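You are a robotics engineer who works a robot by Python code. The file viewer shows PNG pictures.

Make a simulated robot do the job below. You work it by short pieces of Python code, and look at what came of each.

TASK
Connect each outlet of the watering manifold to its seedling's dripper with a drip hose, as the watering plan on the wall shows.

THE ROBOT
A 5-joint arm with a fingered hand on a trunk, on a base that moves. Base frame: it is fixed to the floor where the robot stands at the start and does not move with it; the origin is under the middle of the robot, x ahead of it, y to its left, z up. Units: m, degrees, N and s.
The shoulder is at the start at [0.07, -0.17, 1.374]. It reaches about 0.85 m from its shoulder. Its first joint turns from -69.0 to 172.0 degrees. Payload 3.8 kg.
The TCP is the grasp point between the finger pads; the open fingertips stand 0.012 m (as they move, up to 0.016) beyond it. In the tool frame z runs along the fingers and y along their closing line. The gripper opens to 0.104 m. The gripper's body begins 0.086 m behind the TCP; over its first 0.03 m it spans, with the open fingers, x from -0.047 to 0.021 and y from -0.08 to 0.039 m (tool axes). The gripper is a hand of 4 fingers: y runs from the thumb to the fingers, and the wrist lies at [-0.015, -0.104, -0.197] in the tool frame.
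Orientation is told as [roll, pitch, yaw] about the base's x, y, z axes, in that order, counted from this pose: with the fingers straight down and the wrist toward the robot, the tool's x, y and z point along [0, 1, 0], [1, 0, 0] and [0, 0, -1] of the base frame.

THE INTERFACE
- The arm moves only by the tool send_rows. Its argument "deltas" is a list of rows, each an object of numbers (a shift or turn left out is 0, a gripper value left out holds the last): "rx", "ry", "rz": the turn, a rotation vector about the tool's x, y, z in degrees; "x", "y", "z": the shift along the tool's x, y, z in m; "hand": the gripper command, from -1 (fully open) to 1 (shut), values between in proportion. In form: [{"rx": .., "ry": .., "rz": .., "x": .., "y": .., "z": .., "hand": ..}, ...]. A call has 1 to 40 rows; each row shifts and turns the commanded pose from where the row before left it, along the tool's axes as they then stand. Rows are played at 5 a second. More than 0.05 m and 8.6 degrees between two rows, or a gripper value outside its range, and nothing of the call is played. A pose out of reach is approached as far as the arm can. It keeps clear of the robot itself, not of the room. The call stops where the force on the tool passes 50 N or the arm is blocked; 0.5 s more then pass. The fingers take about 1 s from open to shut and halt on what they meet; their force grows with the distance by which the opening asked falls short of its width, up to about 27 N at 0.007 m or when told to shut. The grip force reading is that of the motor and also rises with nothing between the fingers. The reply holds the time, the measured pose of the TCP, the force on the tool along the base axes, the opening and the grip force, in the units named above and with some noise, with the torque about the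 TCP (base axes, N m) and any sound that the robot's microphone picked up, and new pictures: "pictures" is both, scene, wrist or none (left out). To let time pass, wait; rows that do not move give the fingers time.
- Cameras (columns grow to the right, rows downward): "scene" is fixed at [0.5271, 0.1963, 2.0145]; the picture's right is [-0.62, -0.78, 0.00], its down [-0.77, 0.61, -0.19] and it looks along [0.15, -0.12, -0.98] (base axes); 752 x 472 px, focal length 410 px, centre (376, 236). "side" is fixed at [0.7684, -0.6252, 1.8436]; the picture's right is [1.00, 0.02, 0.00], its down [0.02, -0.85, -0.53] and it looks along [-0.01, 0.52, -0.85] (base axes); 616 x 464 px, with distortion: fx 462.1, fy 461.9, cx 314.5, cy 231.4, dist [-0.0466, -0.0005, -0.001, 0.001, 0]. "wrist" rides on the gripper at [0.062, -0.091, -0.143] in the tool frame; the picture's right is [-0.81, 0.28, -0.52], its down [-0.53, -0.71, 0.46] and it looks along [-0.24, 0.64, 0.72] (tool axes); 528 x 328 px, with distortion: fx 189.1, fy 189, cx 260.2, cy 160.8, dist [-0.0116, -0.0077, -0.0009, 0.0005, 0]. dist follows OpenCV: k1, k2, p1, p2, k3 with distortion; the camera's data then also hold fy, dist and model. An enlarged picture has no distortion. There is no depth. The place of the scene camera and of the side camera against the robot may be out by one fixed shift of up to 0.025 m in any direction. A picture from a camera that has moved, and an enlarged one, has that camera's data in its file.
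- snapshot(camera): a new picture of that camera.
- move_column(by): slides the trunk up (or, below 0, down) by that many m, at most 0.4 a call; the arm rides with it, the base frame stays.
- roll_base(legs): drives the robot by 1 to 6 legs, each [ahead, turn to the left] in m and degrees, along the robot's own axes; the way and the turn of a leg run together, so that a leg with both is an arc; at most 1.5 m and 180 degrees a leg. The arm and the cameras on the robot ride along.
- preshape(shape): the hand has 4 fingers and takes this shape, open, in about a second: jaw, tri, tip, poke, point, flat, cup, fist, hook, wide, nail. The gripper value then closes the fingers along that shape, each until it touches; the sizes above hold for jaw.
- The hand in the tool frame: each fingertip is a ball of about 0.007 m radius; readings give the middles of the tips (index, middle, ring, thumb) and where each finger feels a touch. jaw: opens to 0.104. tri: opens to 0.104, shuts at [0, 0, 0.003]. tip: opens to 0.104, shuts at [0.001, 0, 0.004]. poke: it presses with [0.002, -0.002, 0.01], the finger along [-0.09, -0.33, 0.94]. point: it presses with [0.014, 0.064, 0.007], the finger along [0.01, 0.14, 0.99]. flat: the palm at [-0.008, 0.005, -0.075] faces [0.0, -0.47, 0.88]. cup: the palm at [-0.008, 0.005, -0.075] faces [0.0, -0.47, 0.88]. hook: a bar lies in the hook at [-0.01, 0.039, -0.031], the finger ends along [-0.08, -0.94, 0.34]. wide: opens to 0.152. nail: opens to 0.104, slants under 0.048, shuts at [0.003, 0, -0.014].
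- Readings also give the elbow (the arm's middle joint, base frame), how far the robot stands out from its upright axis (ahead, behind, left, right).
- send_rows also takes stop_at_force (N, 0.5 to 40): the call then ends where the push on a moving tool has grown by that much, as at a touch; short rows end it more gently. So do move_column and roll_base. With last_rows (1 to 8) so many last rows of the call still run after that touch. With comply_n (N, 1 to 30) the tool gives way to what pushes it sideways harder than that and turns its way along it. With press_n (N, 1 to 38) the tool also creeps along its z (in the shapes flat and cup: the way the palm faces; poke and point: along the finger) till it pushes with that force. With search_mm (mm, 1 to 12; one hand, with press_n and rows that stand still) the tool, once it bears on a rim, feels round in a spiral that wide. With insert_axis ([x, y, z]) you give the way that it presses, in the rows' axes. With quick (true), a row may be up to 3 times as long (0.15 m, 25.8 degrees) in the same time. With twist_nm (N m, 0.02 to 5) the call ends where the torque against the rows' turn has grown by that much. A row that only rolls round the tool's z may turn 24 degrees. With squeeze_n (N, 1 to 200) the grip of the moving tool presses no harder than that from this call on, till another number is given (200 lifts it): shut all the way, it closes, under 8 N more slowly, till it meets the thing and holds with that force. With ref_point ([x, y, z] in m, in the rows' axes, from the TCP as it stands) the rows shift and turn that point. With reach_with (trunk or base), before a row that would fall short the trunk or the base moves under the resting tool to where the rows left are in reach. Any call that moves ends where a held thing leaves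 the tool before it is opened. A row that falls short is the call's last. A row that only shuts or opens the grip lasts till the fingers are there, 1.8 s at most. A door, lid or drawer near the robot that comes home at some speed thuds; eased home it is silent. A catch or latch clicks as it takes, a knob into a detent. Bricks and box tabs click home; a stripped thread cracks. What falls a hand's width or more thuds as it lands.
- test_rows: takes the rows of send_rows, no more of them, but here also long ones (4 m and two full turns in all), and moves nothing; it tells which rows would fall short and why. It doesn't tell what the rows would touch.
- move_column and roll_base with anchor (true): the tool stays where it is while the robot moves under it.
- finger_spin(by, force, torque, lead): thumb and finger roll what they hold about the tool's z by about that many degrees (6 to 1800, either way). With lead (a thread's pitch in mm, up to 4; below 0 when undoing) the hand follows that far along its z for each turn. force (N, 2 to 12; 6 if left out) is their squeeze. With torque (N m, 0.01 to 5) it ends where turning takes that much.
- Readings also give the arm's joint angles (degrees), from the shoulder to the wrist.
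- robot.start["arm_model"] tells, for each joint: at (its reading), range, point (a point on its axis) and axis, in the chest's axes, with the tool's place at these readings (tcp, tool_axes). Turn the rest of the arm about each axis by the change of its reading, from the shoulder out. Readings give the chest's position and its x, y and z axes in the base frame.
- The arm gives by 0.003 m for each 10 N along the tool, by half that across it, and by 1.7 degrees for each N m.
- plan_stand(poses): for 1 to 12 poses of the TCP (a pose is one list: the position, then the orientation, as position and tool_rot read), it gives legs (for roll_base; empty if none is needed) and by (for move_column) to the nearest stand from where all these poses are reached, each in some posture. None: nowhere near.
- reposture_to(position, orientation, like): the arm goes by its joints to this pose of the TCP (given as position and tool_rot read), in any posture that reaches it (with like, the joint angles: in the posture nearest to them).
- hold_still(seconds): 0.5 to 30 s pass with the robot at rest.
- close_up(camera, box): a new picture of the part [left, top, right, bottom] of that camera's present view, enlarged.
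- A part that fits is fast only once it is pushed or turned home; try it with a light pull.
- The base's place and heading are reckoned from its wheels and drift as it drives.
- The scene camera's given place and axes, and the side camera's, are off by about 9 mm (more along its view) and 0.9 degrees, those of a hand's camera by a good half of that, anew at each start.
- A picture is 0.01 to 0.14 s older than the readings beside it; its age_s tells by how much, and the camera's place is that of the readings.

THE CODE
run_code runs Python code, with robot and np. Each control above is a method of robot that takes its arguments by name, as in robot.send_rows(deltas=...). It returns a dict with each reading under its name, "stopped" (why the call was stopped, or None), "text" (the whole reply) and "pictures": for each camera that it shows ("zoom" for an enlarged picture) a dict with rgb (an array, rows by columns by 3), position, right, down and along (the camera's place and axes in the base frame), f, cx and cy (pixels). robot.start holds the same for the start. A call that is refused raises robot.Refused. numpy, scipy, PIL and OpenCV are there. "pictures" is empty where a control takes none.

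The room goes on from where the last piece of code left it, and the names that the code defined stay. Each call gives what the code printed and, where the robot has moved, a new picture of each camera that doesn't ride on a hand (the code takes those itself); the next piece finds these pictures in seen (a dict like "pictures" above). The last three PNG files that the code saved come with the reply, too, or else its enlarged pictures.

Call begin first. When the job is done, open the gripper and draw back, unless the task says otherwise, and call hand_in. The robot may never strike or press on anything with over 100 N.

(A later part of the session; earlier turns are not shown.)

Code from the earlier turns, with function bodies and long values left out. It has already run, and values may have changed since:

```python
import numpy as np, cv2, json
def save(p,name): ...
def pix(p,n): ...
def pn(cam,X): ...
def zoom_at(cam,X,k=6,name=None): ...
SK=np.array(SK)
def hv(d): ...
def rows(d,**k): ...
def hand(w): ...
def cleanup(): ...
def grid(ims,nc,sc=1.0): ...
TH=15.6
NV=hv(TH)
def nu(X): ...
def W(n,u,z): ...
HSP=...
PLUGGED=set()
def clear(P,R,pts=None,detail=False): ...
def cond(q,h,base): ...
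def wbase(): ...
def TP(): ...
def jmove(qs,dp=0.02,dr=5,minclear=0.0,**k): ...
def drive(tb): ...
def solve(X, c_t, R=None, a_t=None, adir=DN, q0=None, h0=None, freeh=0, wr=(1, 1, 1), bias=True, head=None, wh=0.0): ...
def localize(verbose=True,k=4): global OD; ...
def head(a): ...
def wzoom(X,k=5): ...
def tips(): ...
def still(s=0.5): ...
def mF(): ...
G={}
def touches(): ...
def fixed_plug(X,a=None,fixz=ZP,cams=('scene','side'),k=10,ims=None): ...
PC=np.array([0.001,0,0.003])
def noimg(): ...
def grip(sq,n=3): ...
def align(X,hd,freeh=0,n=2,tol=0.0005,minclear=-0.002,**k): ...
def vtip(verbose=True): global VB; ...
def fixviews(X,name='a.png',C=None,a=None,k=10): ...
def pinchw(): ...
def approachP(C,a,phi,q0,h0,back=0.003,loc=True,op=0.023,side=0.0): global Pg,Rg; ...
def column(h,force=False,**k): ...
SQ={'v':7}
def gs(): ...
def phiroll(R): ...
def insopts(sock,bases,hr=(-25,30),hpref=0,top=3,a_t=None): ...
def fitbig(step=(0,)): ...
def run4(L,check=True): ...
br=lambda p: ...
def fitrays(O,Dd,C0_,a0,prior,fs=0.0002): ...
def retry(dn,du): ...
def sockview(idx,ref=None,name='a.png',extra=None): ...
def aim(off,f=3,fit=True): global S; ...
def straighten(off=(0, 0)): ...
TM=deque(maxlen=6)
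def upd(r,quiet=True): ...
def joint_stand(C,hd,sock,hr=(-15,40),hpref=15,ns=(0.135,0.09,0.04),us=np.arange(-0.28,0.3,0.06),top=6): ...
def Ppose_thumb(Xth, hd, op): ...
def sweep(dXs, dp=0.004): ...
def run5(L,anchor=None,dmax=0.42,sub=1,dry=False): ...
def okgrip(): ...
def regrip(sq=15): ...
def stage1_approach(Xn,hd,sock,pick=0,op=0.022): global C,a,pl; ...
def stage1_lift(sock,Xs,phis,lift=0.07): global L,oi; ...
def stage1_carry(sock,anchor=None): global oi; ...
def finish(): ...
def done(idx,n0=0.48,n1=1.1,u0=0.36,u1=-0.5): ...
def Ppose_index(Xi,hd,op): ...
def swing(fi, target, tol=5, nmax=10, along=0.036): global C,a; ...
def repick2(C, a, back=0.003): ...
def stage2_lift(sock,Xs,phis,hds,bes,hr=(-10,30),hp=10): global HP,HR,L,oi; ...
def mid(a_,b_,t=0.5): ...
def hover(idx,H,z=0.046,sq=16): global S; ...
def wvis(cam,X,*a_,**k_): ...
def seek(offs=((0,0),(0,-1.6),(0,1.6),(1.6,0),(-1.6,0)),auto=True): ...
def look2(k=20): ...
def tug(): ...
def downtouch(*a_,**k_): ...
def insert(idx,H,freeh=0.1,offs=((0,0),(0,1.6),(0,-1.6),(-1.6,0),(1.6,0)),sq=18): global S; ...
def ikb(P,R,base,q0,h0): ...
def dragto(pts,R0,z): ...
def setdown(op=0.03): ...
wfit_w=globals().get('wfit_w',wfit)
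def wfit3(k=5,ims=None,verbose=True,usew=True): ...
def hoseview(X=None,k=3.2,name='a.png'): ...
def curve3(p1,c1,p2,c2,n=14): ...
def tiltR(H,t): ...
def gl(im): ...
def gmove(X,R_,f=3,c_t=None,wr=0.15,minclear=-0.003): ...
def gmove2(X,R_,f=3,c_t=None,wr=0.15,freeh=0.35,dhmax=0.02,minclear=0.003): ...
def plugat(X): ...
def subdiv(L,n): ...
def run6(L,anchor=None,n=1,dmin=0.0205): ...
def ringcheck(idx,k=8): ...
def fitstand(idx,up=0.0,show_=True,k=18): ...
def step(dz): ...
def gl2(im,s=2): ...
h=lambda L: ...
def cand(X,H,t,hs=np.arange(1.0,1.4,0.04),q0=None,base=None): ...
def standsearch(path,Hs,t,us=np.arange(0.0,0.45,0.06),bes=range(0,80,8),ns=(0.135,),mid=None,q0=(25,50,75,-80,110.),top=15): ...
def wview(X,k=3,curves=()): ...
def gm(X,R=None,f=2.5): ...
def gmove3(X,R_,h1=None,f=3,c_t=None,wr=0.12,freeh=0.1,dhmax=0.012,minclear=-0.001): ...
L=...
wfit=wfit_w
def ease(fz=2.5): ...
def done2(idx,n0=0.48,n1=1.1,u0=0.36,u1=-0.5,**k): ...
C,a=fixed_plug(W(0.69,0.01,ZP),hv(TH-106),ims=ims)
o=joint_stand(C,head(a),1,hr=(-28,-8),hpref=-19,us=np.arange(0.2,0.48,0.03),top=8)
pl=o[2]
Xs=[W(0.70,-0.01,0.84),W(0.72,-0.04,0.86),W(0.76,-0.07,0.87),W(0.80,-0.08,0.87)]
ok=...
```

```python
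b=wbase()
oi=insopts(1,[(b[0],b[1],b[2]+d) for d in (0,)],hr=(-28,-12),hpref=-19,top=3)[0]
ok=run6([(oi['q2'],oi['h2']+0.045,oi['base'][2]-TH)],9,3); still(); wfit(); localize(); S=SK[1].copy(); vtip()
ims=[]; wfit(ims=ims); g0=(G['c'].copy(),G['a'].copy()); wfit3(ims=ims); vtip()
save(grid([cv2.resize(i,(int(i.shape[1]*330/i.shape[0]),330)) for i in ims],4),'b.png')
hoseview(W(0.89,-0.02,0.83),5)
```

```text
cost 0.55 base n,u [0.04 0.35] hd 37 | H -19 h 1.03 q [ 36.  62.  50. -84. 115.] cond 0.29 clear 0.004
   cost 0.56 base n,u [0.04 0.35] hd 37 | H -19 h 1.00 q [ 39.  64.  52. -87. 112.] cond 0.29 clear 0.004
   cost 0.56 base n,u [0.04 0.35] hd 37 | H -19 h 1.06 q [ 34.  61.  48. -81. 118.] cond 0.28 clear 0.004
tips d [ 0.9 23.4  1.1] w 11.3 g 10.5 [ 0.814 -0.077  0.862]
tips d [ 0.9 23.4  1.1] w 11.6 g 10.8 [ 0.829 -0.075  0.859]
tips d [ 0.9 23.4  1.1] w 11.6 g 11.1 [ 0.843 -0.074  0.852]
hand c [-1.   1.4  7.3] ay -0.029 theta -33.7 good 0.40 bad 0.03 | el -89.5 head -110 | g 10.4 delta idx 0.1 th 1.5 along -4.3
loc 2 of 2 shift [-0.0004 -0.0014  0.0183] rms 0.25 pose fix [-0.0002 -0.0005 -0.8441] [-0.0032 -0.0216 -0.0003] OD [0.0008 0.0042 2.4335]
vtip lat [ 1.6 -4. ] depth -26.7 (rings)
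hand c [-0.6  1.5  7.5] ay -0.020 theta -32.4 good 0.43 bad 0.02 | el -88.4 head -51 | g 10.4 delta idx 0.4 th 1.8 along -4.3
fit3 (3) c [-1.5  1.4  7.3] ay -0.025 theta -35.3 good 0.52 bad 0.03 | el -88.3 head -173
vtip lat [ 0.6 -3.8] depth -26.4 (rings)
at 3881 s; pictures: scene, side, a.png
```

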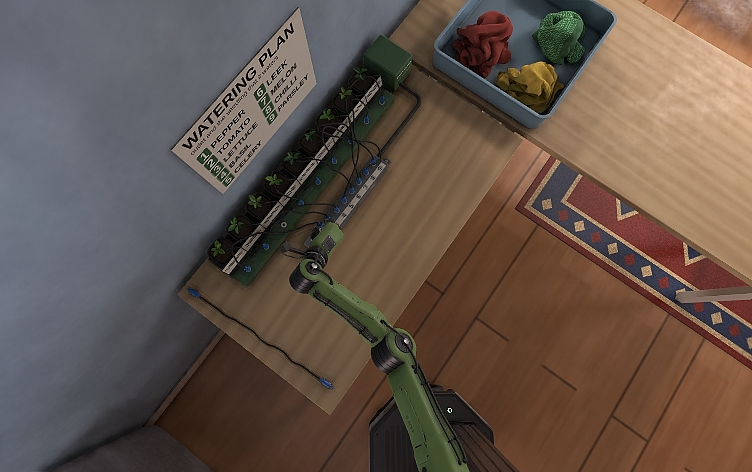

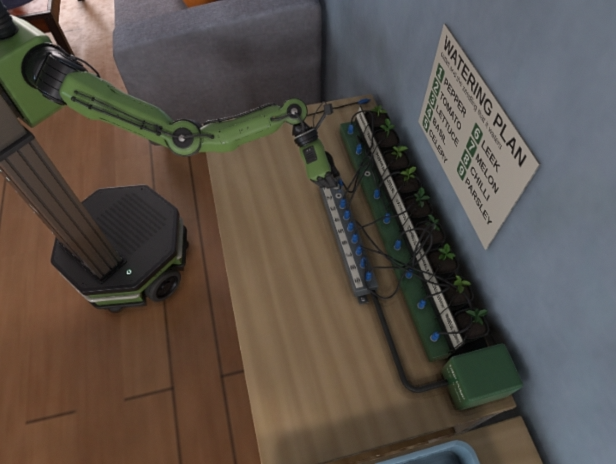

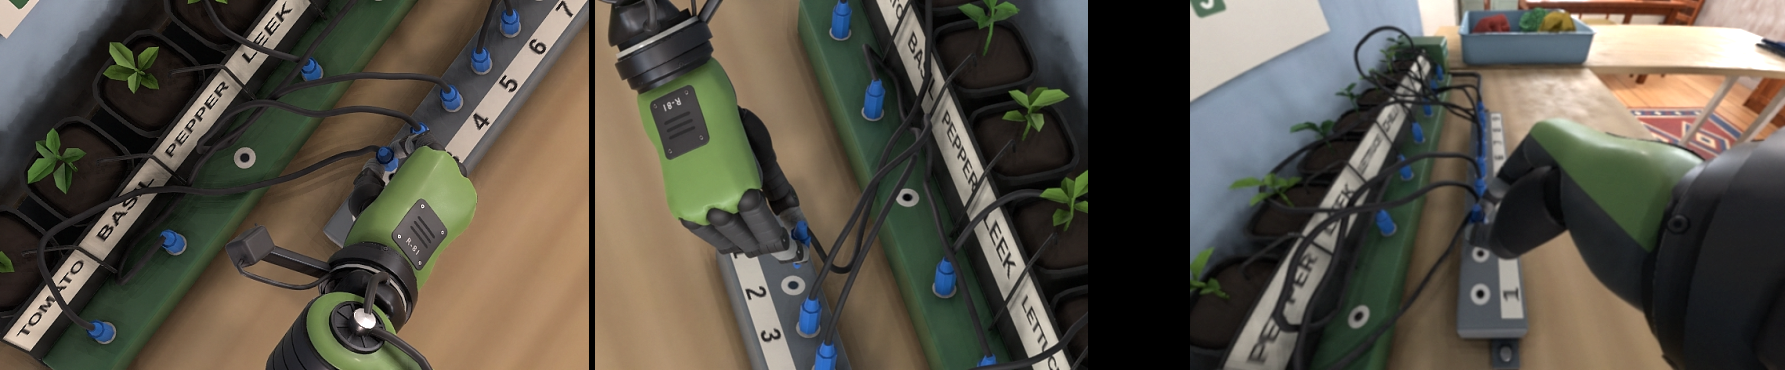

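```python
wfit=wfit3
S=SK[1]-NV*0.0003
align(S+[0,0,0.024],-19,freeh=0.1,n=1); assert okgrip(); SQ['v']=20; grip(20,2); still(); wfit(); print(gs())
r=seek(((0,0),(0,1.6),(0,-1.6),(-1.6,0),(1.6,0))); print(r)
look2()
```

```text
tip err [-2.1 -0.8 -3. ] tilt 0.1 H -20 q [ 33.9  61.8  51.  -84.5 119.6] h 1.0817 F [-0.29  0.21 -0.43]
fit3 (3) c [1.5 1.8 3.1] ay -0.119 theta -40.6 good 0.29 bad 0.09 | el -82.5 head 117
tips d [-0.6 22.9  1.9] w 13.0 g 8.7
fit3 (3) c [1.5 1.9 3.1] ay -0.117 theta -40.3 good 0.26 bad 0.11 | el -82.8 head 116
vtip lat [-2.3  2.2] depth -26.6 (rings)
vtip lat [ 2.7 -1.4] depth 0.2 (rings)
vtip lat [0.9 0.3] depth -1.6 (rings)
vtip lat [-0.4 -0.2] depth -3.1 (rings)
push free  Fz 1.4 depth 4.4 lat [-1.  -1.6] F nu [-0.5  0.4  1.4] w 12.1 g 8.9 
fit3 (3) c [-0.2  2.4  5.7] ay -0.096 theta -32.1 good 0.40 bad 0.08 | el -87.3 head 25
vtip lat [ 0.2 -0.4] depth 4.0 (rings)
push free  Fz 4.2 depth 5.1 lat [-1.1 -1. ] F nu [ 0.2 -0.3  4.3] w 10.0 g 20.1 
fit3 (3) c [0.2 2.8 5.3] ay -0.102 theta -31.5 good 0.40 bad 0.09 | el -86.6 head 21
vtip lat [ 0.3 -0.8] depth 5.6 (rings)
tips d [ 0.1 18.3  2. ] w 10.0 g 20.1
vtip lat [ 0.6 -0.7] depth 4.7 (rings)
recentre [ 0.6 -1.6 -0. ]
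fit3 (3) c [-1.4  0.4  5.5] ay -0.080 theta -32.1 good 0.48 bad 0.08 | el -87.9 head 7
vtip lat [ 0.  -0.6] depth 5.5 (rings)
tips d [ 0.7 23.3  0.1] w 13.4 g 15.0
push stop  Fz 2.8 depth 6.8 lat [-1.2 -2.7] F nu [-0.7  0.   3.5] w 13.7 g 14.8 
fit3 (3) c [-0.6  0.2  4.9] ay -0.089 theta -34.3 good 0.49 bad 0.08 | el -88.7 head 63
vtip lat [ 0.3 -0.8] depth 7.4 (rings)
push free  Fz 7.4 depth 10.6 lat [ 0.  -1.3] F nu [0.2 0.5 8.7] w 14.3 g 15.2 
fit3 (3) c [-0.3  0.3  4.5] ay -0.103 theta -33.5 good 0.52 bad 0.07 | el -87.6 head 41
vtip lat [ 0.4 -0.6] depth 10.4 (rings)
push free snap Fz 13.6 depth 12.4 lat [ 0.4 -0.3] F nu [ 0.7  1.2 13.6] w 14.6 g 15.1 
fit3 (3) c [-0.2 -0.1  4.4] ay -0.068 theta -33.6 good 0.57 bad 0.01 | el -88.5 head -16
vtip lat [ 0.5 -0.8] depth 12.1 (rings)
touch [([0.2, 7.1, 2.0], 'z 50.3'), None, None, ([1.1, -7.2, 2.7], 'z 49.2')]
snapped True tips d [-0.4 23.8  0.4] w 14.6 g 15.1
True
at 3910 s; pictures: scene, side, a.png
```

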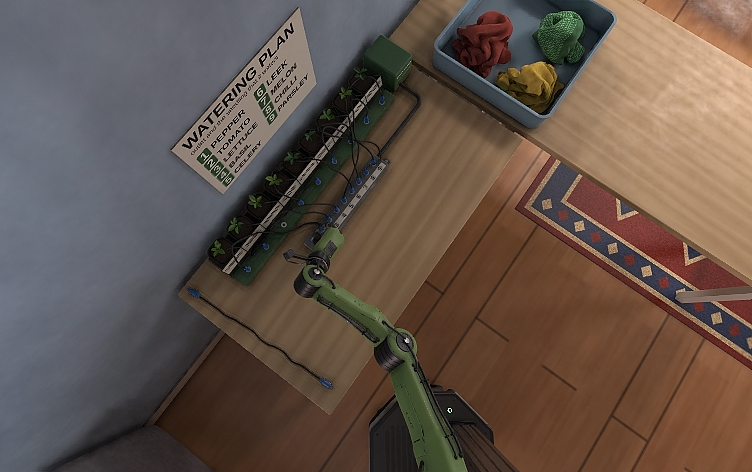

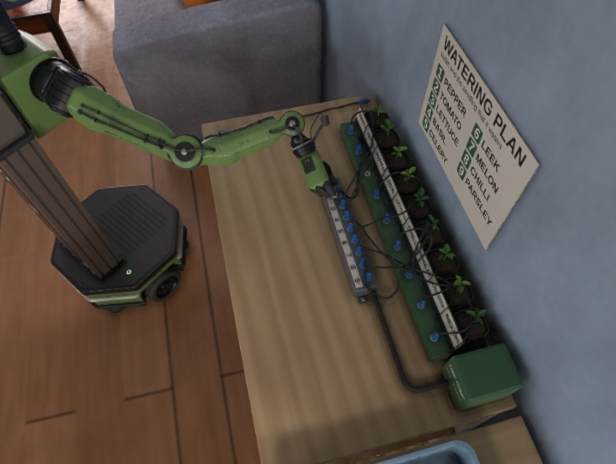

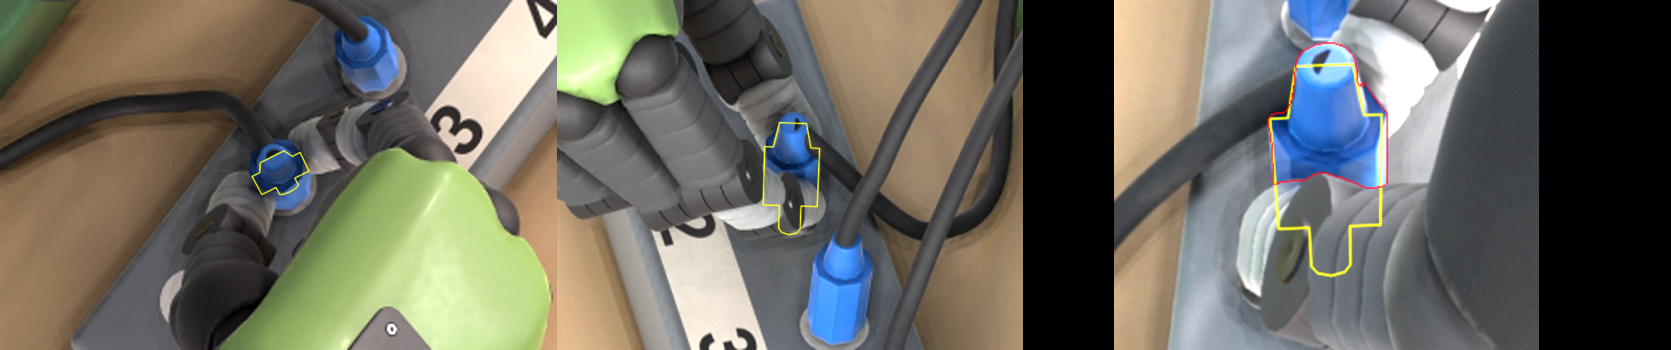

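```python
wfit=wfit_w
done2(1); fitstand(2); fitstand(9); noimg() if False else None
```

```text
eased [ 1.2 -0.2  1.6] tips d [ 0.9 23.4  0.9] w 14.5 g 15.2
back F [-0.3 -0.2  0.3]
lifted to [ 0.816 -0.064  0.987] F [-0.3 -0.5 -0. ] None
1 C-S [-0.1 -0.4 11.9] tilt 1.1 head -45 good 0.81 bad 0.00 tip [  0.2  -0.7 -12.3]
2 C-S [ 0.8 -0.4 13.9] tilt 2.3 head -180 good 0.59 bad 0.00 tip [ -0.2  -0.4 -10.3]
9 C-S [ 0.3 -0.2 11.6] tilt 0.6 head -169 good 0.83 bad 0.00 tip [  0.1  -0.2 -12.6]
at 3941 s; pictures: scene, side, a.png
```

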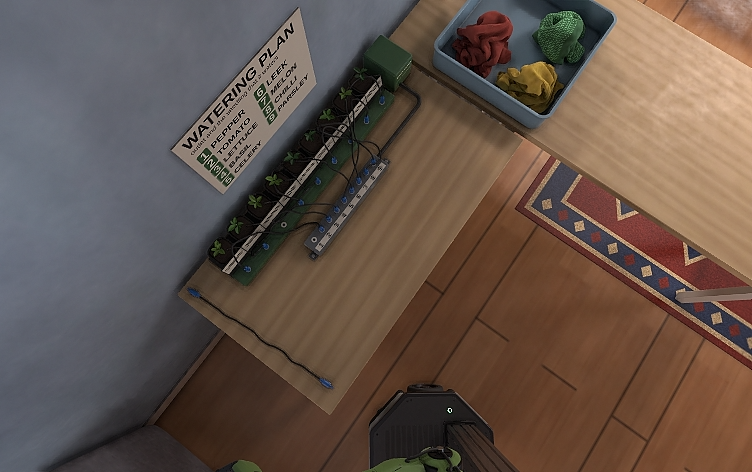

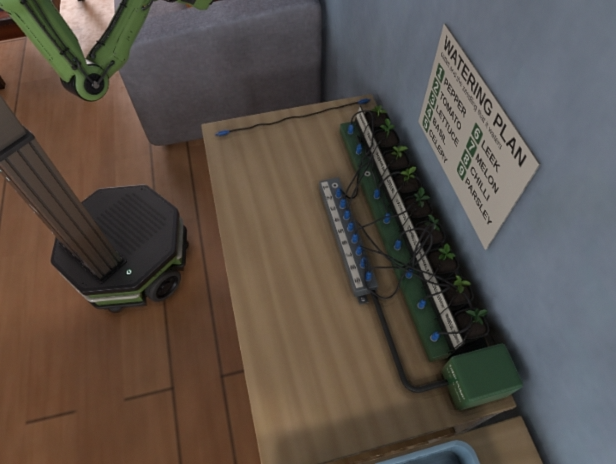

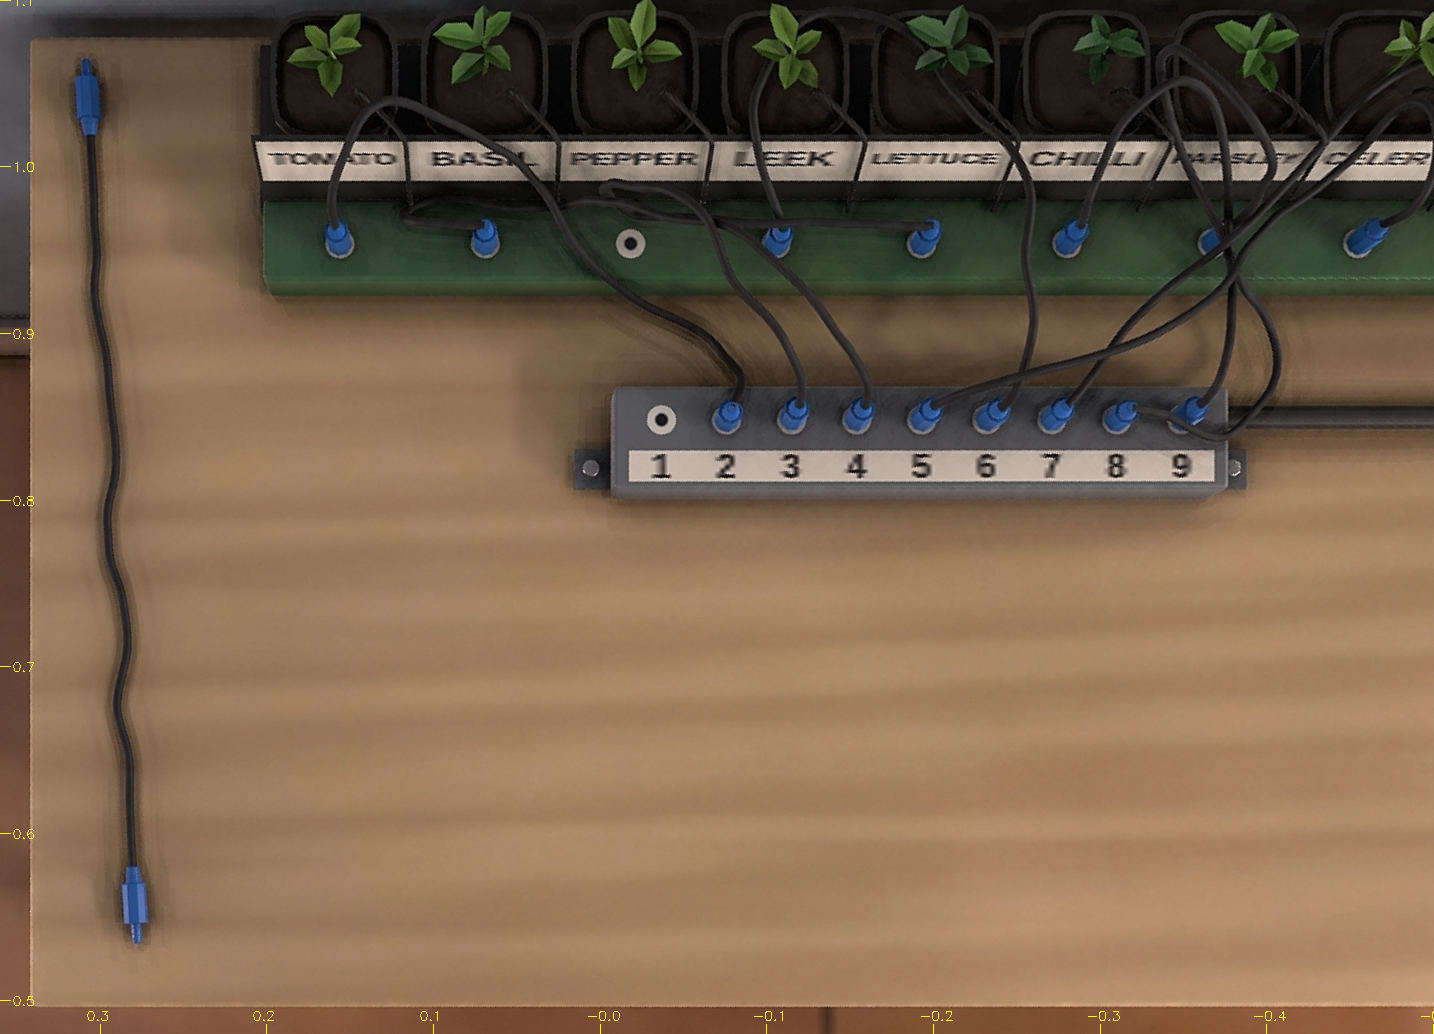

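```python
def seatview(idxs,cam='side',k=30,name='a.png'):
    ims=[]
    for i in idxs:
        p=zoom_at(cam,SK[i]+[0,0,0.015],k); im=np.ascontiguousarray(np.clip(p['rgb']*1.6,0,255).astype(np.uint8)); im=cv2.resize(im,None,fx=1.5,fy=1.5,interpolation=cv2.INTER_CUBIC)
        t=np.linspace(0,2*np.pi,40)
        for z,rad,col in ((0,0.0086,(255,0,0)),(0.024,0.007,(255,255,0))):
            X=SK[i]+[0,0,z]+rad*np.c_[np.cos(t),np.sin(t),0*t]; uv=(pix(p,pn(cam,X))+0.5)*1.5-0.5
            cv2.polylines(im,[np.round(uv*16).astype(np.int32)],True,col,1,cv2.LINE_AA,4)
        H_,W_=im.shape[:2]; ims.append(im[H_//2-230:H_//2+230,W_//2-150:W_//2+150])
    save(np.hstack(ims),name)
seatview([1,2,3,4,5]); seatview([1,2,3,4,5],'scene',36,'b.png'); cleanup()
```

```text
at 3941 s; pictures: a.png, b.png
```

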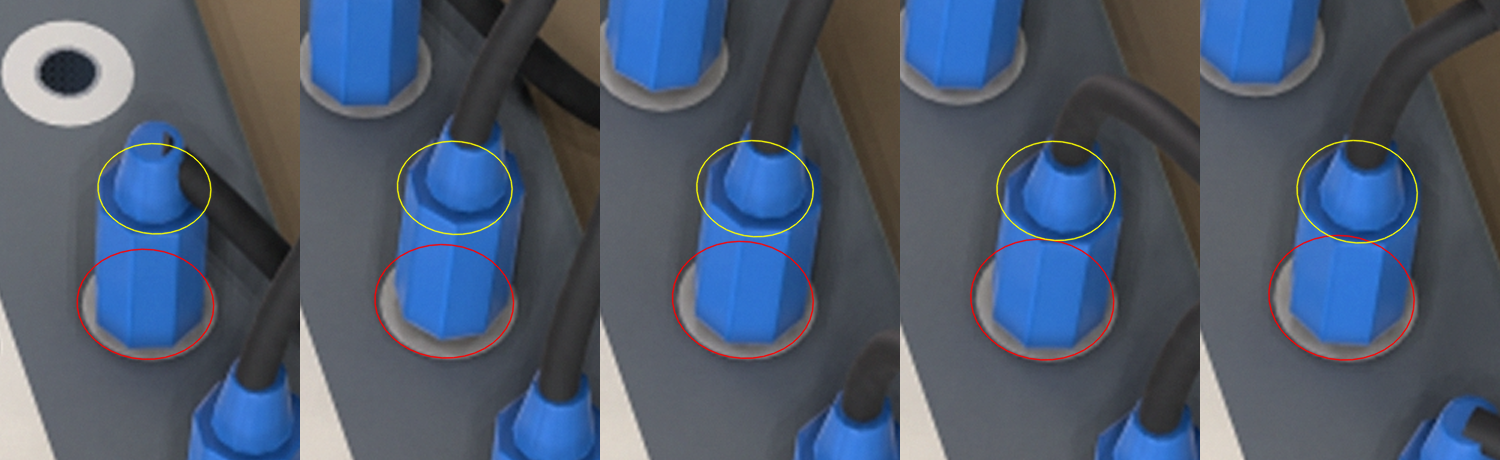

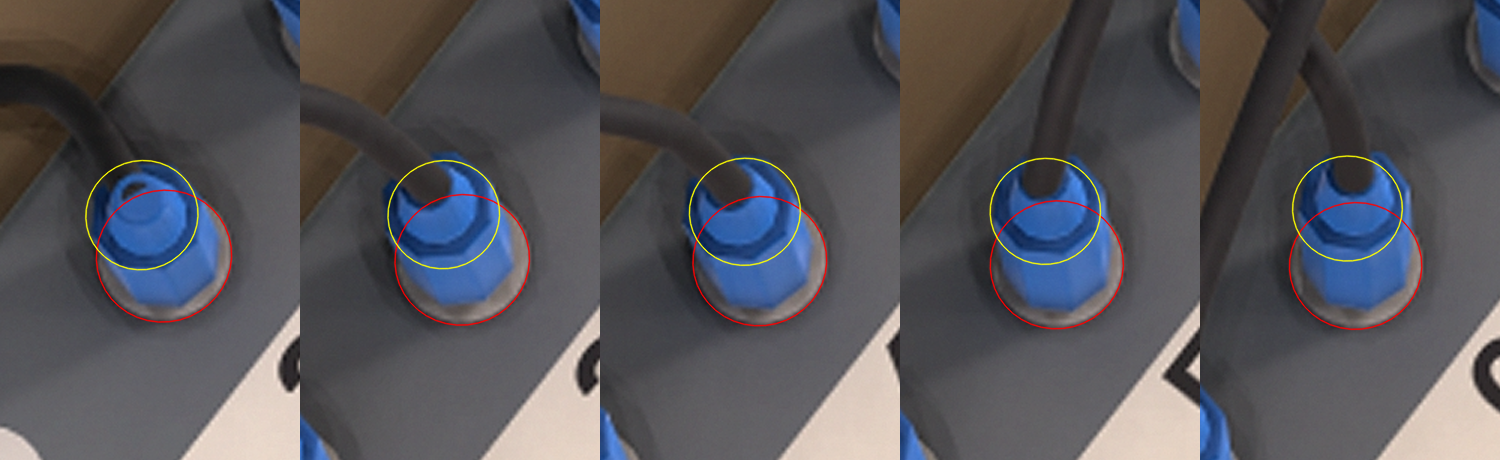

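```python
print(np.round(HSP[:14]*1000,1))
PLUGGED.discard(2)
for H_ in (-35,-25,-15,-5):
  for t in (25,34,45):
    R_=tiltR(H_,t); print(H_,t,[ (z,round(float(clear(SK[2]+[0,0,z/1000]-R_@PC,R_))*1000,1)) for z in (16,20,26,30)])
PLUGGED.add(2)
```

```text
[[  3.   24.  -14.    9. ]
 [  5.   30.  -37.   10. ]
 [  7.   31.  -60.   11. ]
 [  8.   30.  -85.   13. ]
 [-11.   30.  -31.   10. ]
 [-11.   -2.  -28.    8. ]
 [-30.   29.  -34.    9.5]
 [-28.   12.  -35.    8. ]
 [-27.   -4.  -36.    8. ]
 [-32.   27.  -60.   10. ]
 [-34.   25.  -85.   13. ]
 [  2.  -26.  -18.   10. ]
 [  3.  -31.  -34.   11. ]
 [  4.  -35.  -50.   14. ]]
-35 25 [(16, -3.2), (20, -1.5), (26, 3.1), (30, 6.7)]
-35 34 [(16, -5.5), (20, -4.1), (26, 0.8), (30, 4.6)]
-35 45 [(16, -7.4), (20, -7.0), (26, -2.1), (30, 1.8)]
-25 25 [(16, -4.7), (20, -2.6), (26, 2.4), (30, 6.2)]
-25 34 [(16, -6.1), (20, -4.5), (26, 0.6), (30, 4.4)]
-25 45 [(16, -7.5), (20, -7.1), (26, -2.1), (30, 1.7)]
-15 25 [(16, -4.9), (20, -2.8), (26, 2.4), (30, 6.1)]
-15 34 [(16, -5.9), (20, -4.4), (26, 0.7), (30, 4.5)]
-15 45 [(16, -6.6), (20, -6.3), (26, -1.8), (30, 1.9)]
-5 25 [(16, -4.4), (20, -2.4), (26, 2.6), (30, 6.0)]
-5 34 [(16, -4.2), (20, -3.0), (26, 1.4), (30, 5.0)]
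-5 45 [(16, -2.4), (20, -2.3), (26, 0.6), (30, 3.7)]
at 3941 s; pictures: none, as the robot has not moved
```

```python
C3,a3,_=fitstand(2); S=SK[2].copy(); TM.clear()
Pin=C3-a3*0.0185      # cone, 6.5 mm above the shoulder
print(nu(Pin-S)*1000)
R2=tiltR(-19,28); b=wbase(); bk=-hv(TH-19)
q2,h2,e=ikb(Pin-R2@PC,R2,b,np.array([34,60,50,-85,115.]),1.08); print(q2.round(),h2,e)
q2,h2,P2,R2=solve(Pin,PC,R=R2,q0=q2,h0=h2,freeh=0.05,bias=False); print(q2.round(1),h2,phiroll(R2),head(R2[:,0]),cond(q2,h2,b))
qb,hb,Pb,Rb=solve(Pin+bk*0.03+[0,0,0.008],PC,R=R2,q0=q2,h0=h2,wr=lambda v:v*[1,1,0.2],bias=False); print(qb.round(1),hb,phiroll(Rb))
rows([{'hand':hand(0.017)},{}],squeeze_n=200)
jmove([qb],dp=0.03,dr=7,minclear=0.05); column(hb+0.12); still(); localize()
column(hb+0.04); still(); localize()
dz=(pinchw()-Pin)[2]
r=upd(robot.move_column(by=float(0.008-dz),stop_at_force=3)); still(); print(r['stopped'],nu(mF()).round(1),nu(pinchw()-Pin),gs())
fixviews(C3,'a.png',C3,a3,k=14); cleanup()
```

```text
2 C-S [ 0.8 -0.4 13.9] tilt 2.4 head -179 good 0.58 bad 0.01 tip [ -0.2  -0.4 -10.3]
[ 1.5251 -0.3757 32.3762]
[ 46.  63.  35. -75. 108.] 1.0625837456293252 4.952377807388005
[ 45.7  63.1  34.5 -74.9 108.3] 1.0622700901072109 (np.float64(-31.267719802127083), np.float64(-2.086012581818413)) -17.120577269601796 0.20334141631684396
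[ 40.7  63.4  43.5 -88.8 118.5] 1.0622700901072109 (np.float64(-30.931990536248417), np.float64(-1.6983173238313007))
loc 1 of 1 shift [0.0009 0.0005 0.058 ] rms 0.0 pose fix [0.0004 0.0002 0.    ] [-0.      0.0001 -0.    ] OD [0.0021 0.0048 2.4915]
loc 1 of 1 shift [-0.0002 -0.0004 -0.0368] rms 0.0 pose fix [-0.0001 -0.0002  0.    ] [ 0. -0.  0.] OD [0.0016 0.0044 2.4546]
None [ 0.2  0.  -0.1] [-0.0263  0.011   0.0077] tips d [ 1.1 31.   1. ] w 13.2 g 0.1
at 3958 s; pictures: scene, side, a.png
```

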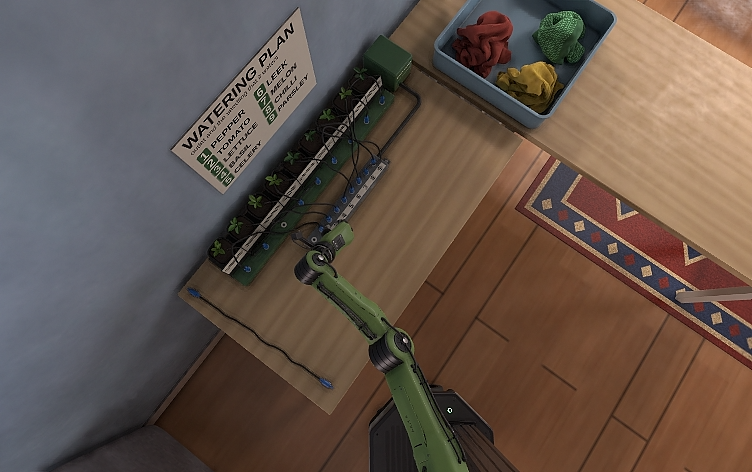

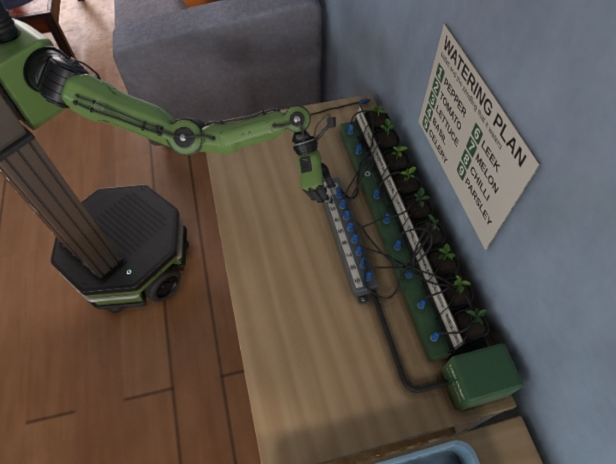

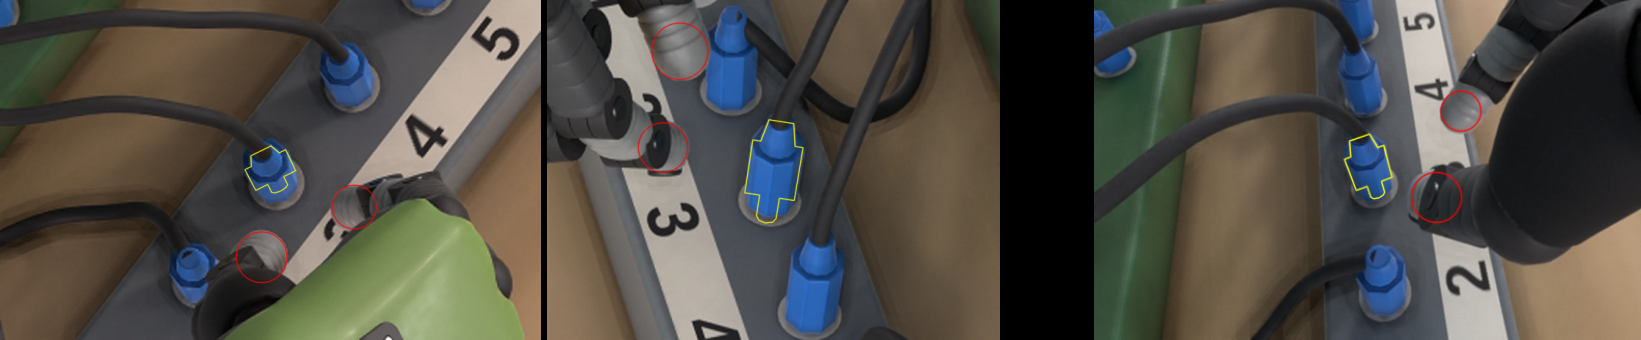

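```python
def movepin(X,R,n=3,tol=0.0007):
    for i in range(n):
        d=X-pinchw()
        if np.linalg.norm(d)<tol: break
        P,R0=TP(); q,_,P,R1=solve(P+R0@PC+d,PC,R=R,wr=lambda v:v*[0.5,0.5,0.2]); jmove([q],dp=0.003,dr=2,minclear=-0.02); still(); print(nu(mF()).round(1),(nu(pinchw()-X)*1000).round(1)); touches()
        if np.linalg.norm(mF())>2.5: break
movepin(Pin+bk*0.01+[0,0,0.006],R2,n=1)
movepin(Pin+[0,0,0.002],R2)
fixviews(C3,'a.png',C3,a3,k=18); cleanup(); print(gs())
```

```text
[ 0.3 -0.3 -0.4] [ 0.7 -0.3  0.7]
[-0.  -0.  -0.3] [-0.2 -0.1  0.5]
tips d [ 1.1 31.   1. ] w 13.2 g 0.1
at 3961 s; pictures: scene, side, a.png
```

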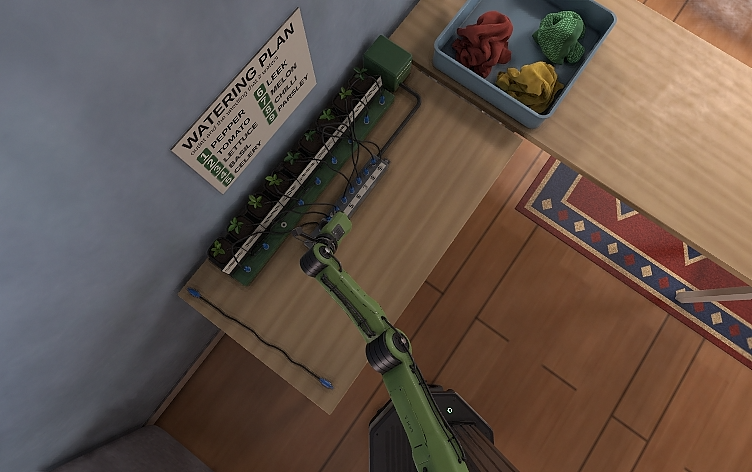

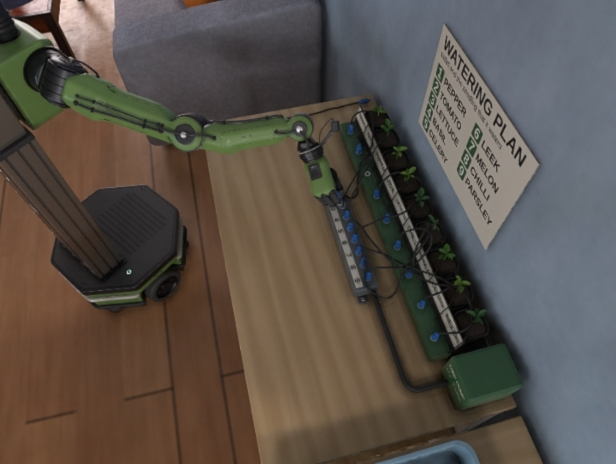

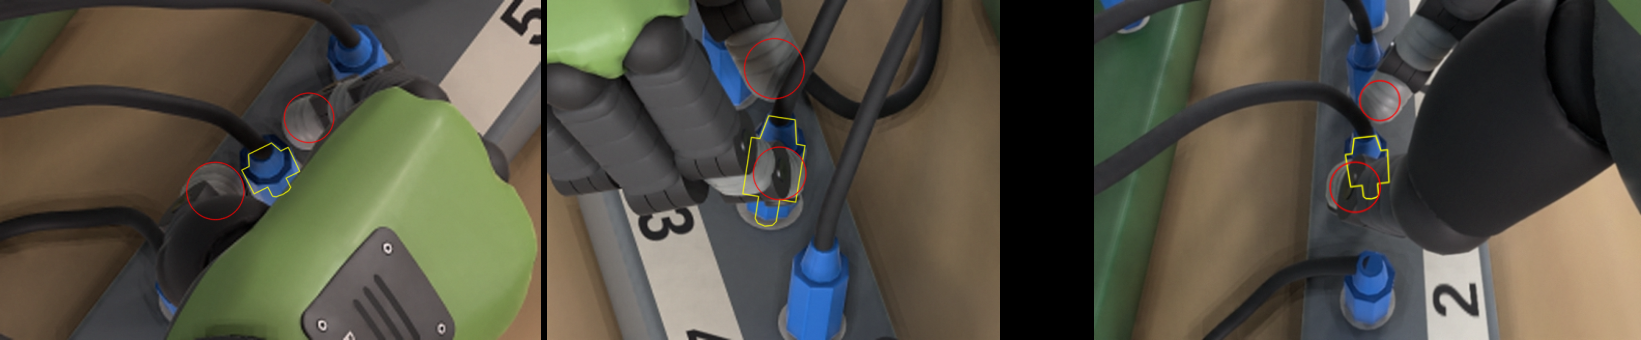

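```python
upd(robot.move_column(by=-0.002,stop_at_force=2)); still(); touches()
SQ['v']=12; r=rows([{'hand':1.0},{},{}],squeeze_n=12); print(r.get('heard')); still(); touches(); print(gs(),nu(mF()).round(1),(nu(pinchw()-S)*1000).round(1))
for i in range(6):
    r=robot.move_column(by=-0.003,stop_at_force=6); hd=r.get('heard'); r['stopped']=None; upd(r); r=still(); print(hd,r.get('heard'),gs(),nu(mF()).round(1),(nu(pinchw()-S)*1000).round(1))
    i_,t_=tips()
    if mF()[2]>10.5 or hd or abs((i_-t_)[0])>0.006: break
touches(); fixviews(C3,'a.png',C3,a3,k=18); cleanup()
```

```text
None
touch [([0.4, 3.7, 6.1], 'z 66.1'), None, None, ([0.5, -4.2, 5.1], 'z 67.2')]
tips d [ 2.1 17.7  1.5] w 0.1 g 6.6 [-0.  -0.9  2. ] [-0.1 -0.3 33.5]
None None tips d [ 2.1 17.7  1.5] w 0.1 g 12.1 [-0.2 -0.4  5.3] [ 0.1 -0.1 32.8]
None None tips d [ 1.3 15.7  0.8] w 0.1 g 12.4 [-0.2 -1.1  7.9] [ 0.3  0.8 30.9]
None None tips d [ 1.3 15.7  0.8] w 0.1 g 12.4 [-0.3 -1.4 10.4] [ 1.6 -1.3 30.6]
None None tips d [ 1.3 15.7  0.8] w 0.1 g 12.5 [-1.2 -0.7 14.6] [ 1.3 -1.5 30.2]
touch [([-0.9, 3.9, 6.0], 'z 62.2'), None, None, ([1.0, -5.2, 4.6], 'z 64.7')]
at 3970 s; pictures: scene, side, a.png
```

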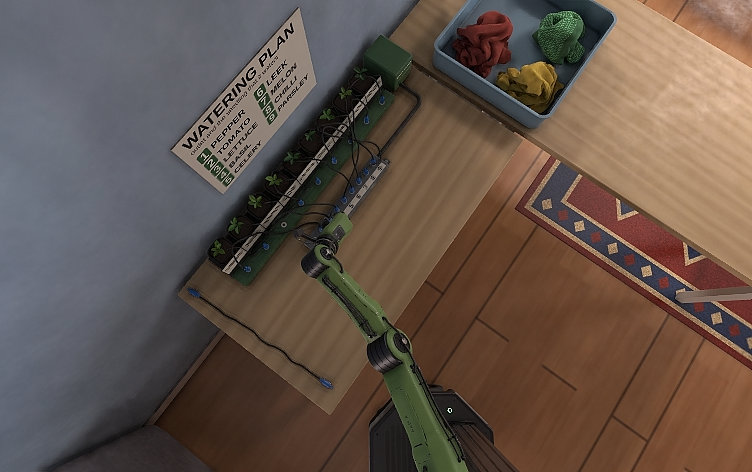

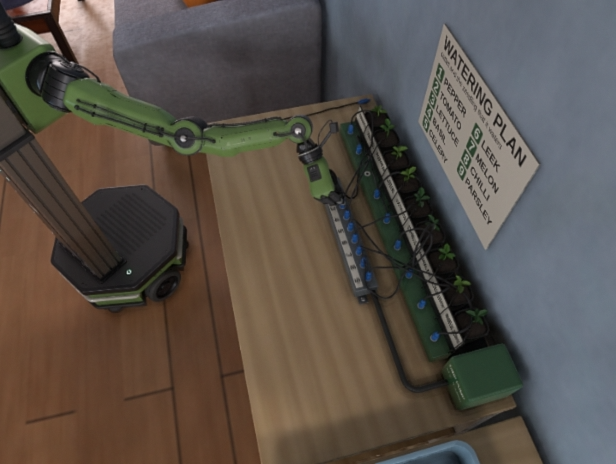

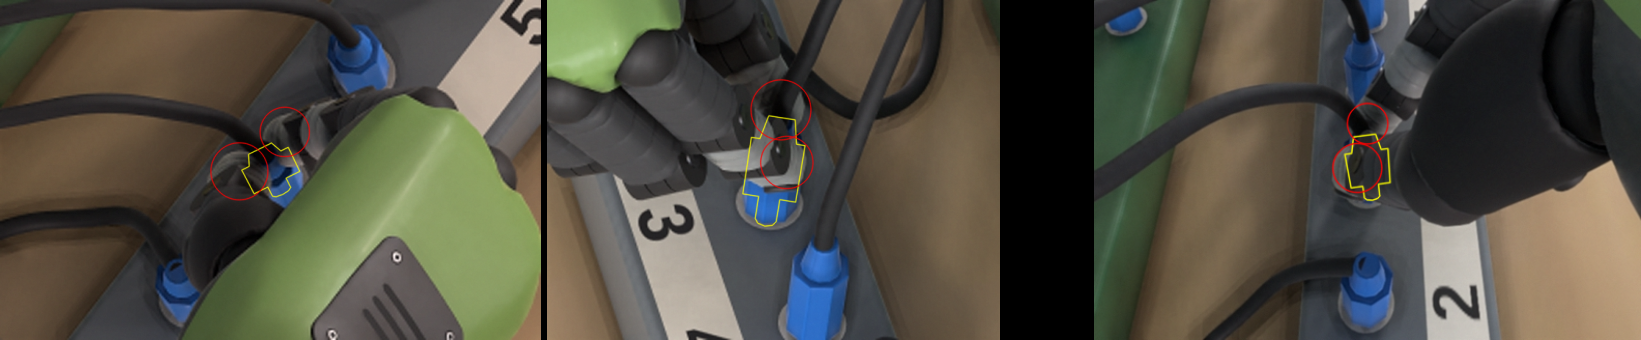

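```python
ease(2.0)
r=rows([{'hand':hand(0.017)},{},{}],squeeze_n=200); print(r.get('heard')); still(); touches()
upd(robot.move_column(by=0.005)); still()
movepin(pinchw()+bk*0.03+[0,0,0.004],R2,n=1)
C3,a3,im=fitstand(2); cam,p=wzoom(SK[2]+[0,0,0.012],7)
seatview([1,2,3,4],name='b.png')
save(cv2.resize(np.clip(p['rgb']*1.4,0,255).astype(np.uint8),None,fx=1.6,fy=1.6),'a.png'); cleanup()
```

```text
eased [-0.8 -0.4  1.2] tips d [ 5.7 12.2  1.5] w 0.1 g 10.4
None
[ 0.3 -0.3 -0.1] [-0.5  1.1 -0.2]
2 C-S [ 0.  -0.2 11.9] tilt 1.0 head -63 good 0.65 bad 0.00 tip [  0.2  -0.5 -12.3]
at 3981 s; pictures: scene, side, b.png, a.png
```

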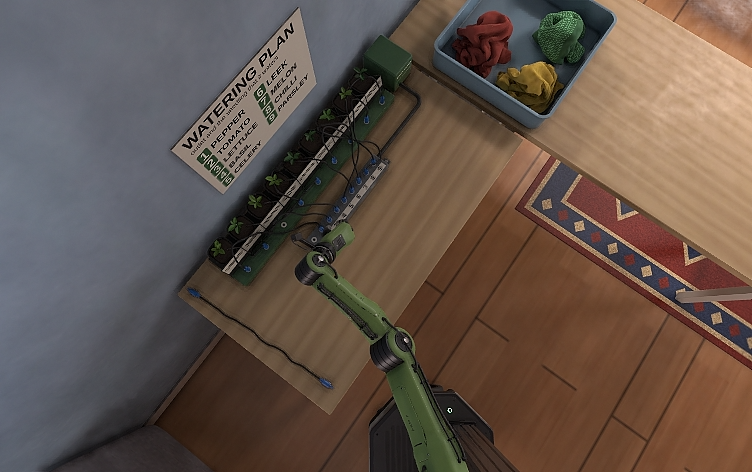

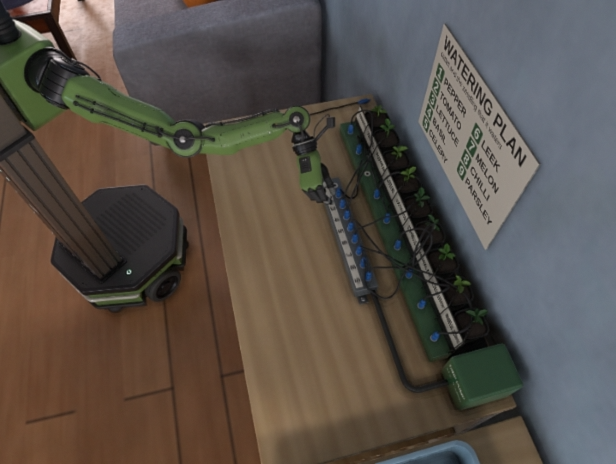

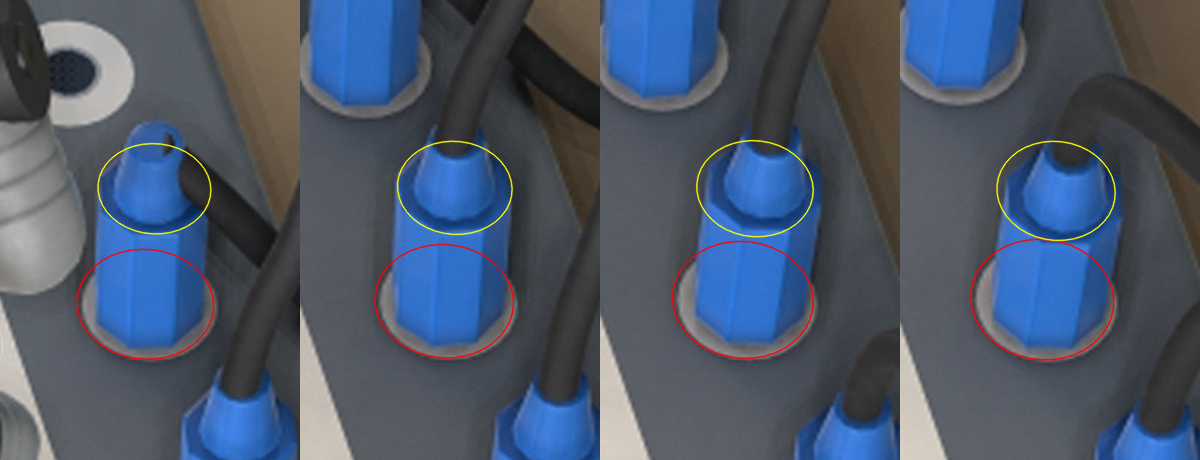

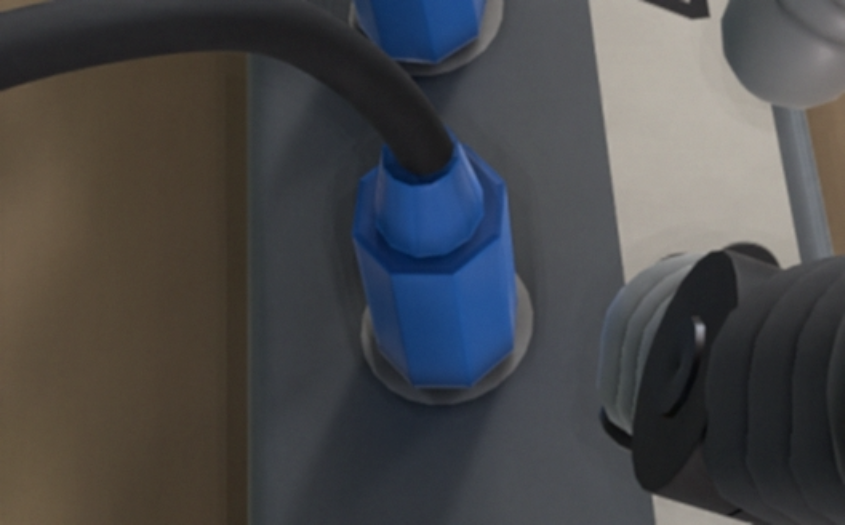

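```python
def repress_go(idx,H,t=30,q0=None,h0=None):
    global C3,a3,S,Pin,R2,bk
    C3,a3,_=fitstand(idx); S=SK[idx].copy(); Pin=C3-a3*0.0185; bk=-hv(TH+H)
    q2,h2,P2,R2=solve(Pin,PC,R=tiltR(H,t),q0=q0,h0=h0,freeh=0.05); print(q2.round(1),h2,phiroll(R2),head(R2[:,0]),'cond',cond(q2,h2,wbase()))
    return q2,h2
def repress_in():
    movepin(Pin+bk*0.012+[0,0,0.006],R2,n=1); movepin(Pin+[0,0,0.002],R2)
    fixviews(C3,'a.png',C3,a3,k=18); cleanup(); print(gs())
def repress_do(idx,fmax=10.5):
    upd(robot.move_column(by=-0.002,stop_at_force=2)); still(); touches()
    SQ['v']=12; r=rows([{'hand':1.0},{},{}],squeeze_n=12); still(); touches(); print(gs(),nu(mF()).round(1),(nu(pinchw()-S)*1000).round(1))
    for i in range(6):
        r=robot.move_column(by=-0.003,stop_at_force=6); hd=r.get('heard'); r['stopped']=None; upd(r); r=still(); print(hd,r.get('heard'),gs(),nu(mF()).round(1),(nu(pinchw()-S)*1000).round(1))
        i_,t_=tips()
        if mF()[2]>fmax or abs((i_-t_)[0])>0.006: break
    ease(2.5); rows([{'hand':hand(0.017)},{},{}],squeeze_n=200); still(); touches()
    upd(robot.move_column(by=0.005)); still(); movepin(pinchw()+bk*0.03+[0,0,0.004],R2,n=1); fitstand(idx)
q2,h2=repress_go(3,-17,32)
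ok=gmove3(Pin+bk*0.03+[0,0,0.009],R2,h1=h2,wr=0.2)
if ok: repress_in()
```

```text
3 C-S [ 0.8 -0.2 12.2] tilt 2.5 head -149 good 0.67 bad 0.00 tip [ -0.1  -0.8 -12. ]
[ 47.   66.   30.4 -68.5 106.2] 1.0442007130610989 (np.float64(-34.315019108953145), np.float64(-0.8772590155230616)) -15.56916047323304 cond 0.17188414864017185
[ 0.814 -0.138  0.835] phi -29 roll 2 xhead -19 F [-0.2 -0.5  0.3] tips d [ 1.5 31.5  0.6] w 20.0 g 0.1 [ 42.  67.  39. -83. 108.] 1.043
[ 0.   0.1 -0.3] [-0.5  0.6  0.6]
[-0.1  0.2 -0.1] [-0.2 -0.2 -1.5]
[-0.2  0.1 -0.5] [ 0.  -0.3  1.8]
[ 0.1 -0.  -0.3] [ 0.2 -0.9 -0.2]
tips d [ 1.5 31.5  0.6] w 20.0 g 0.1
at 3993 s; pictures: scene, side, a.png
```

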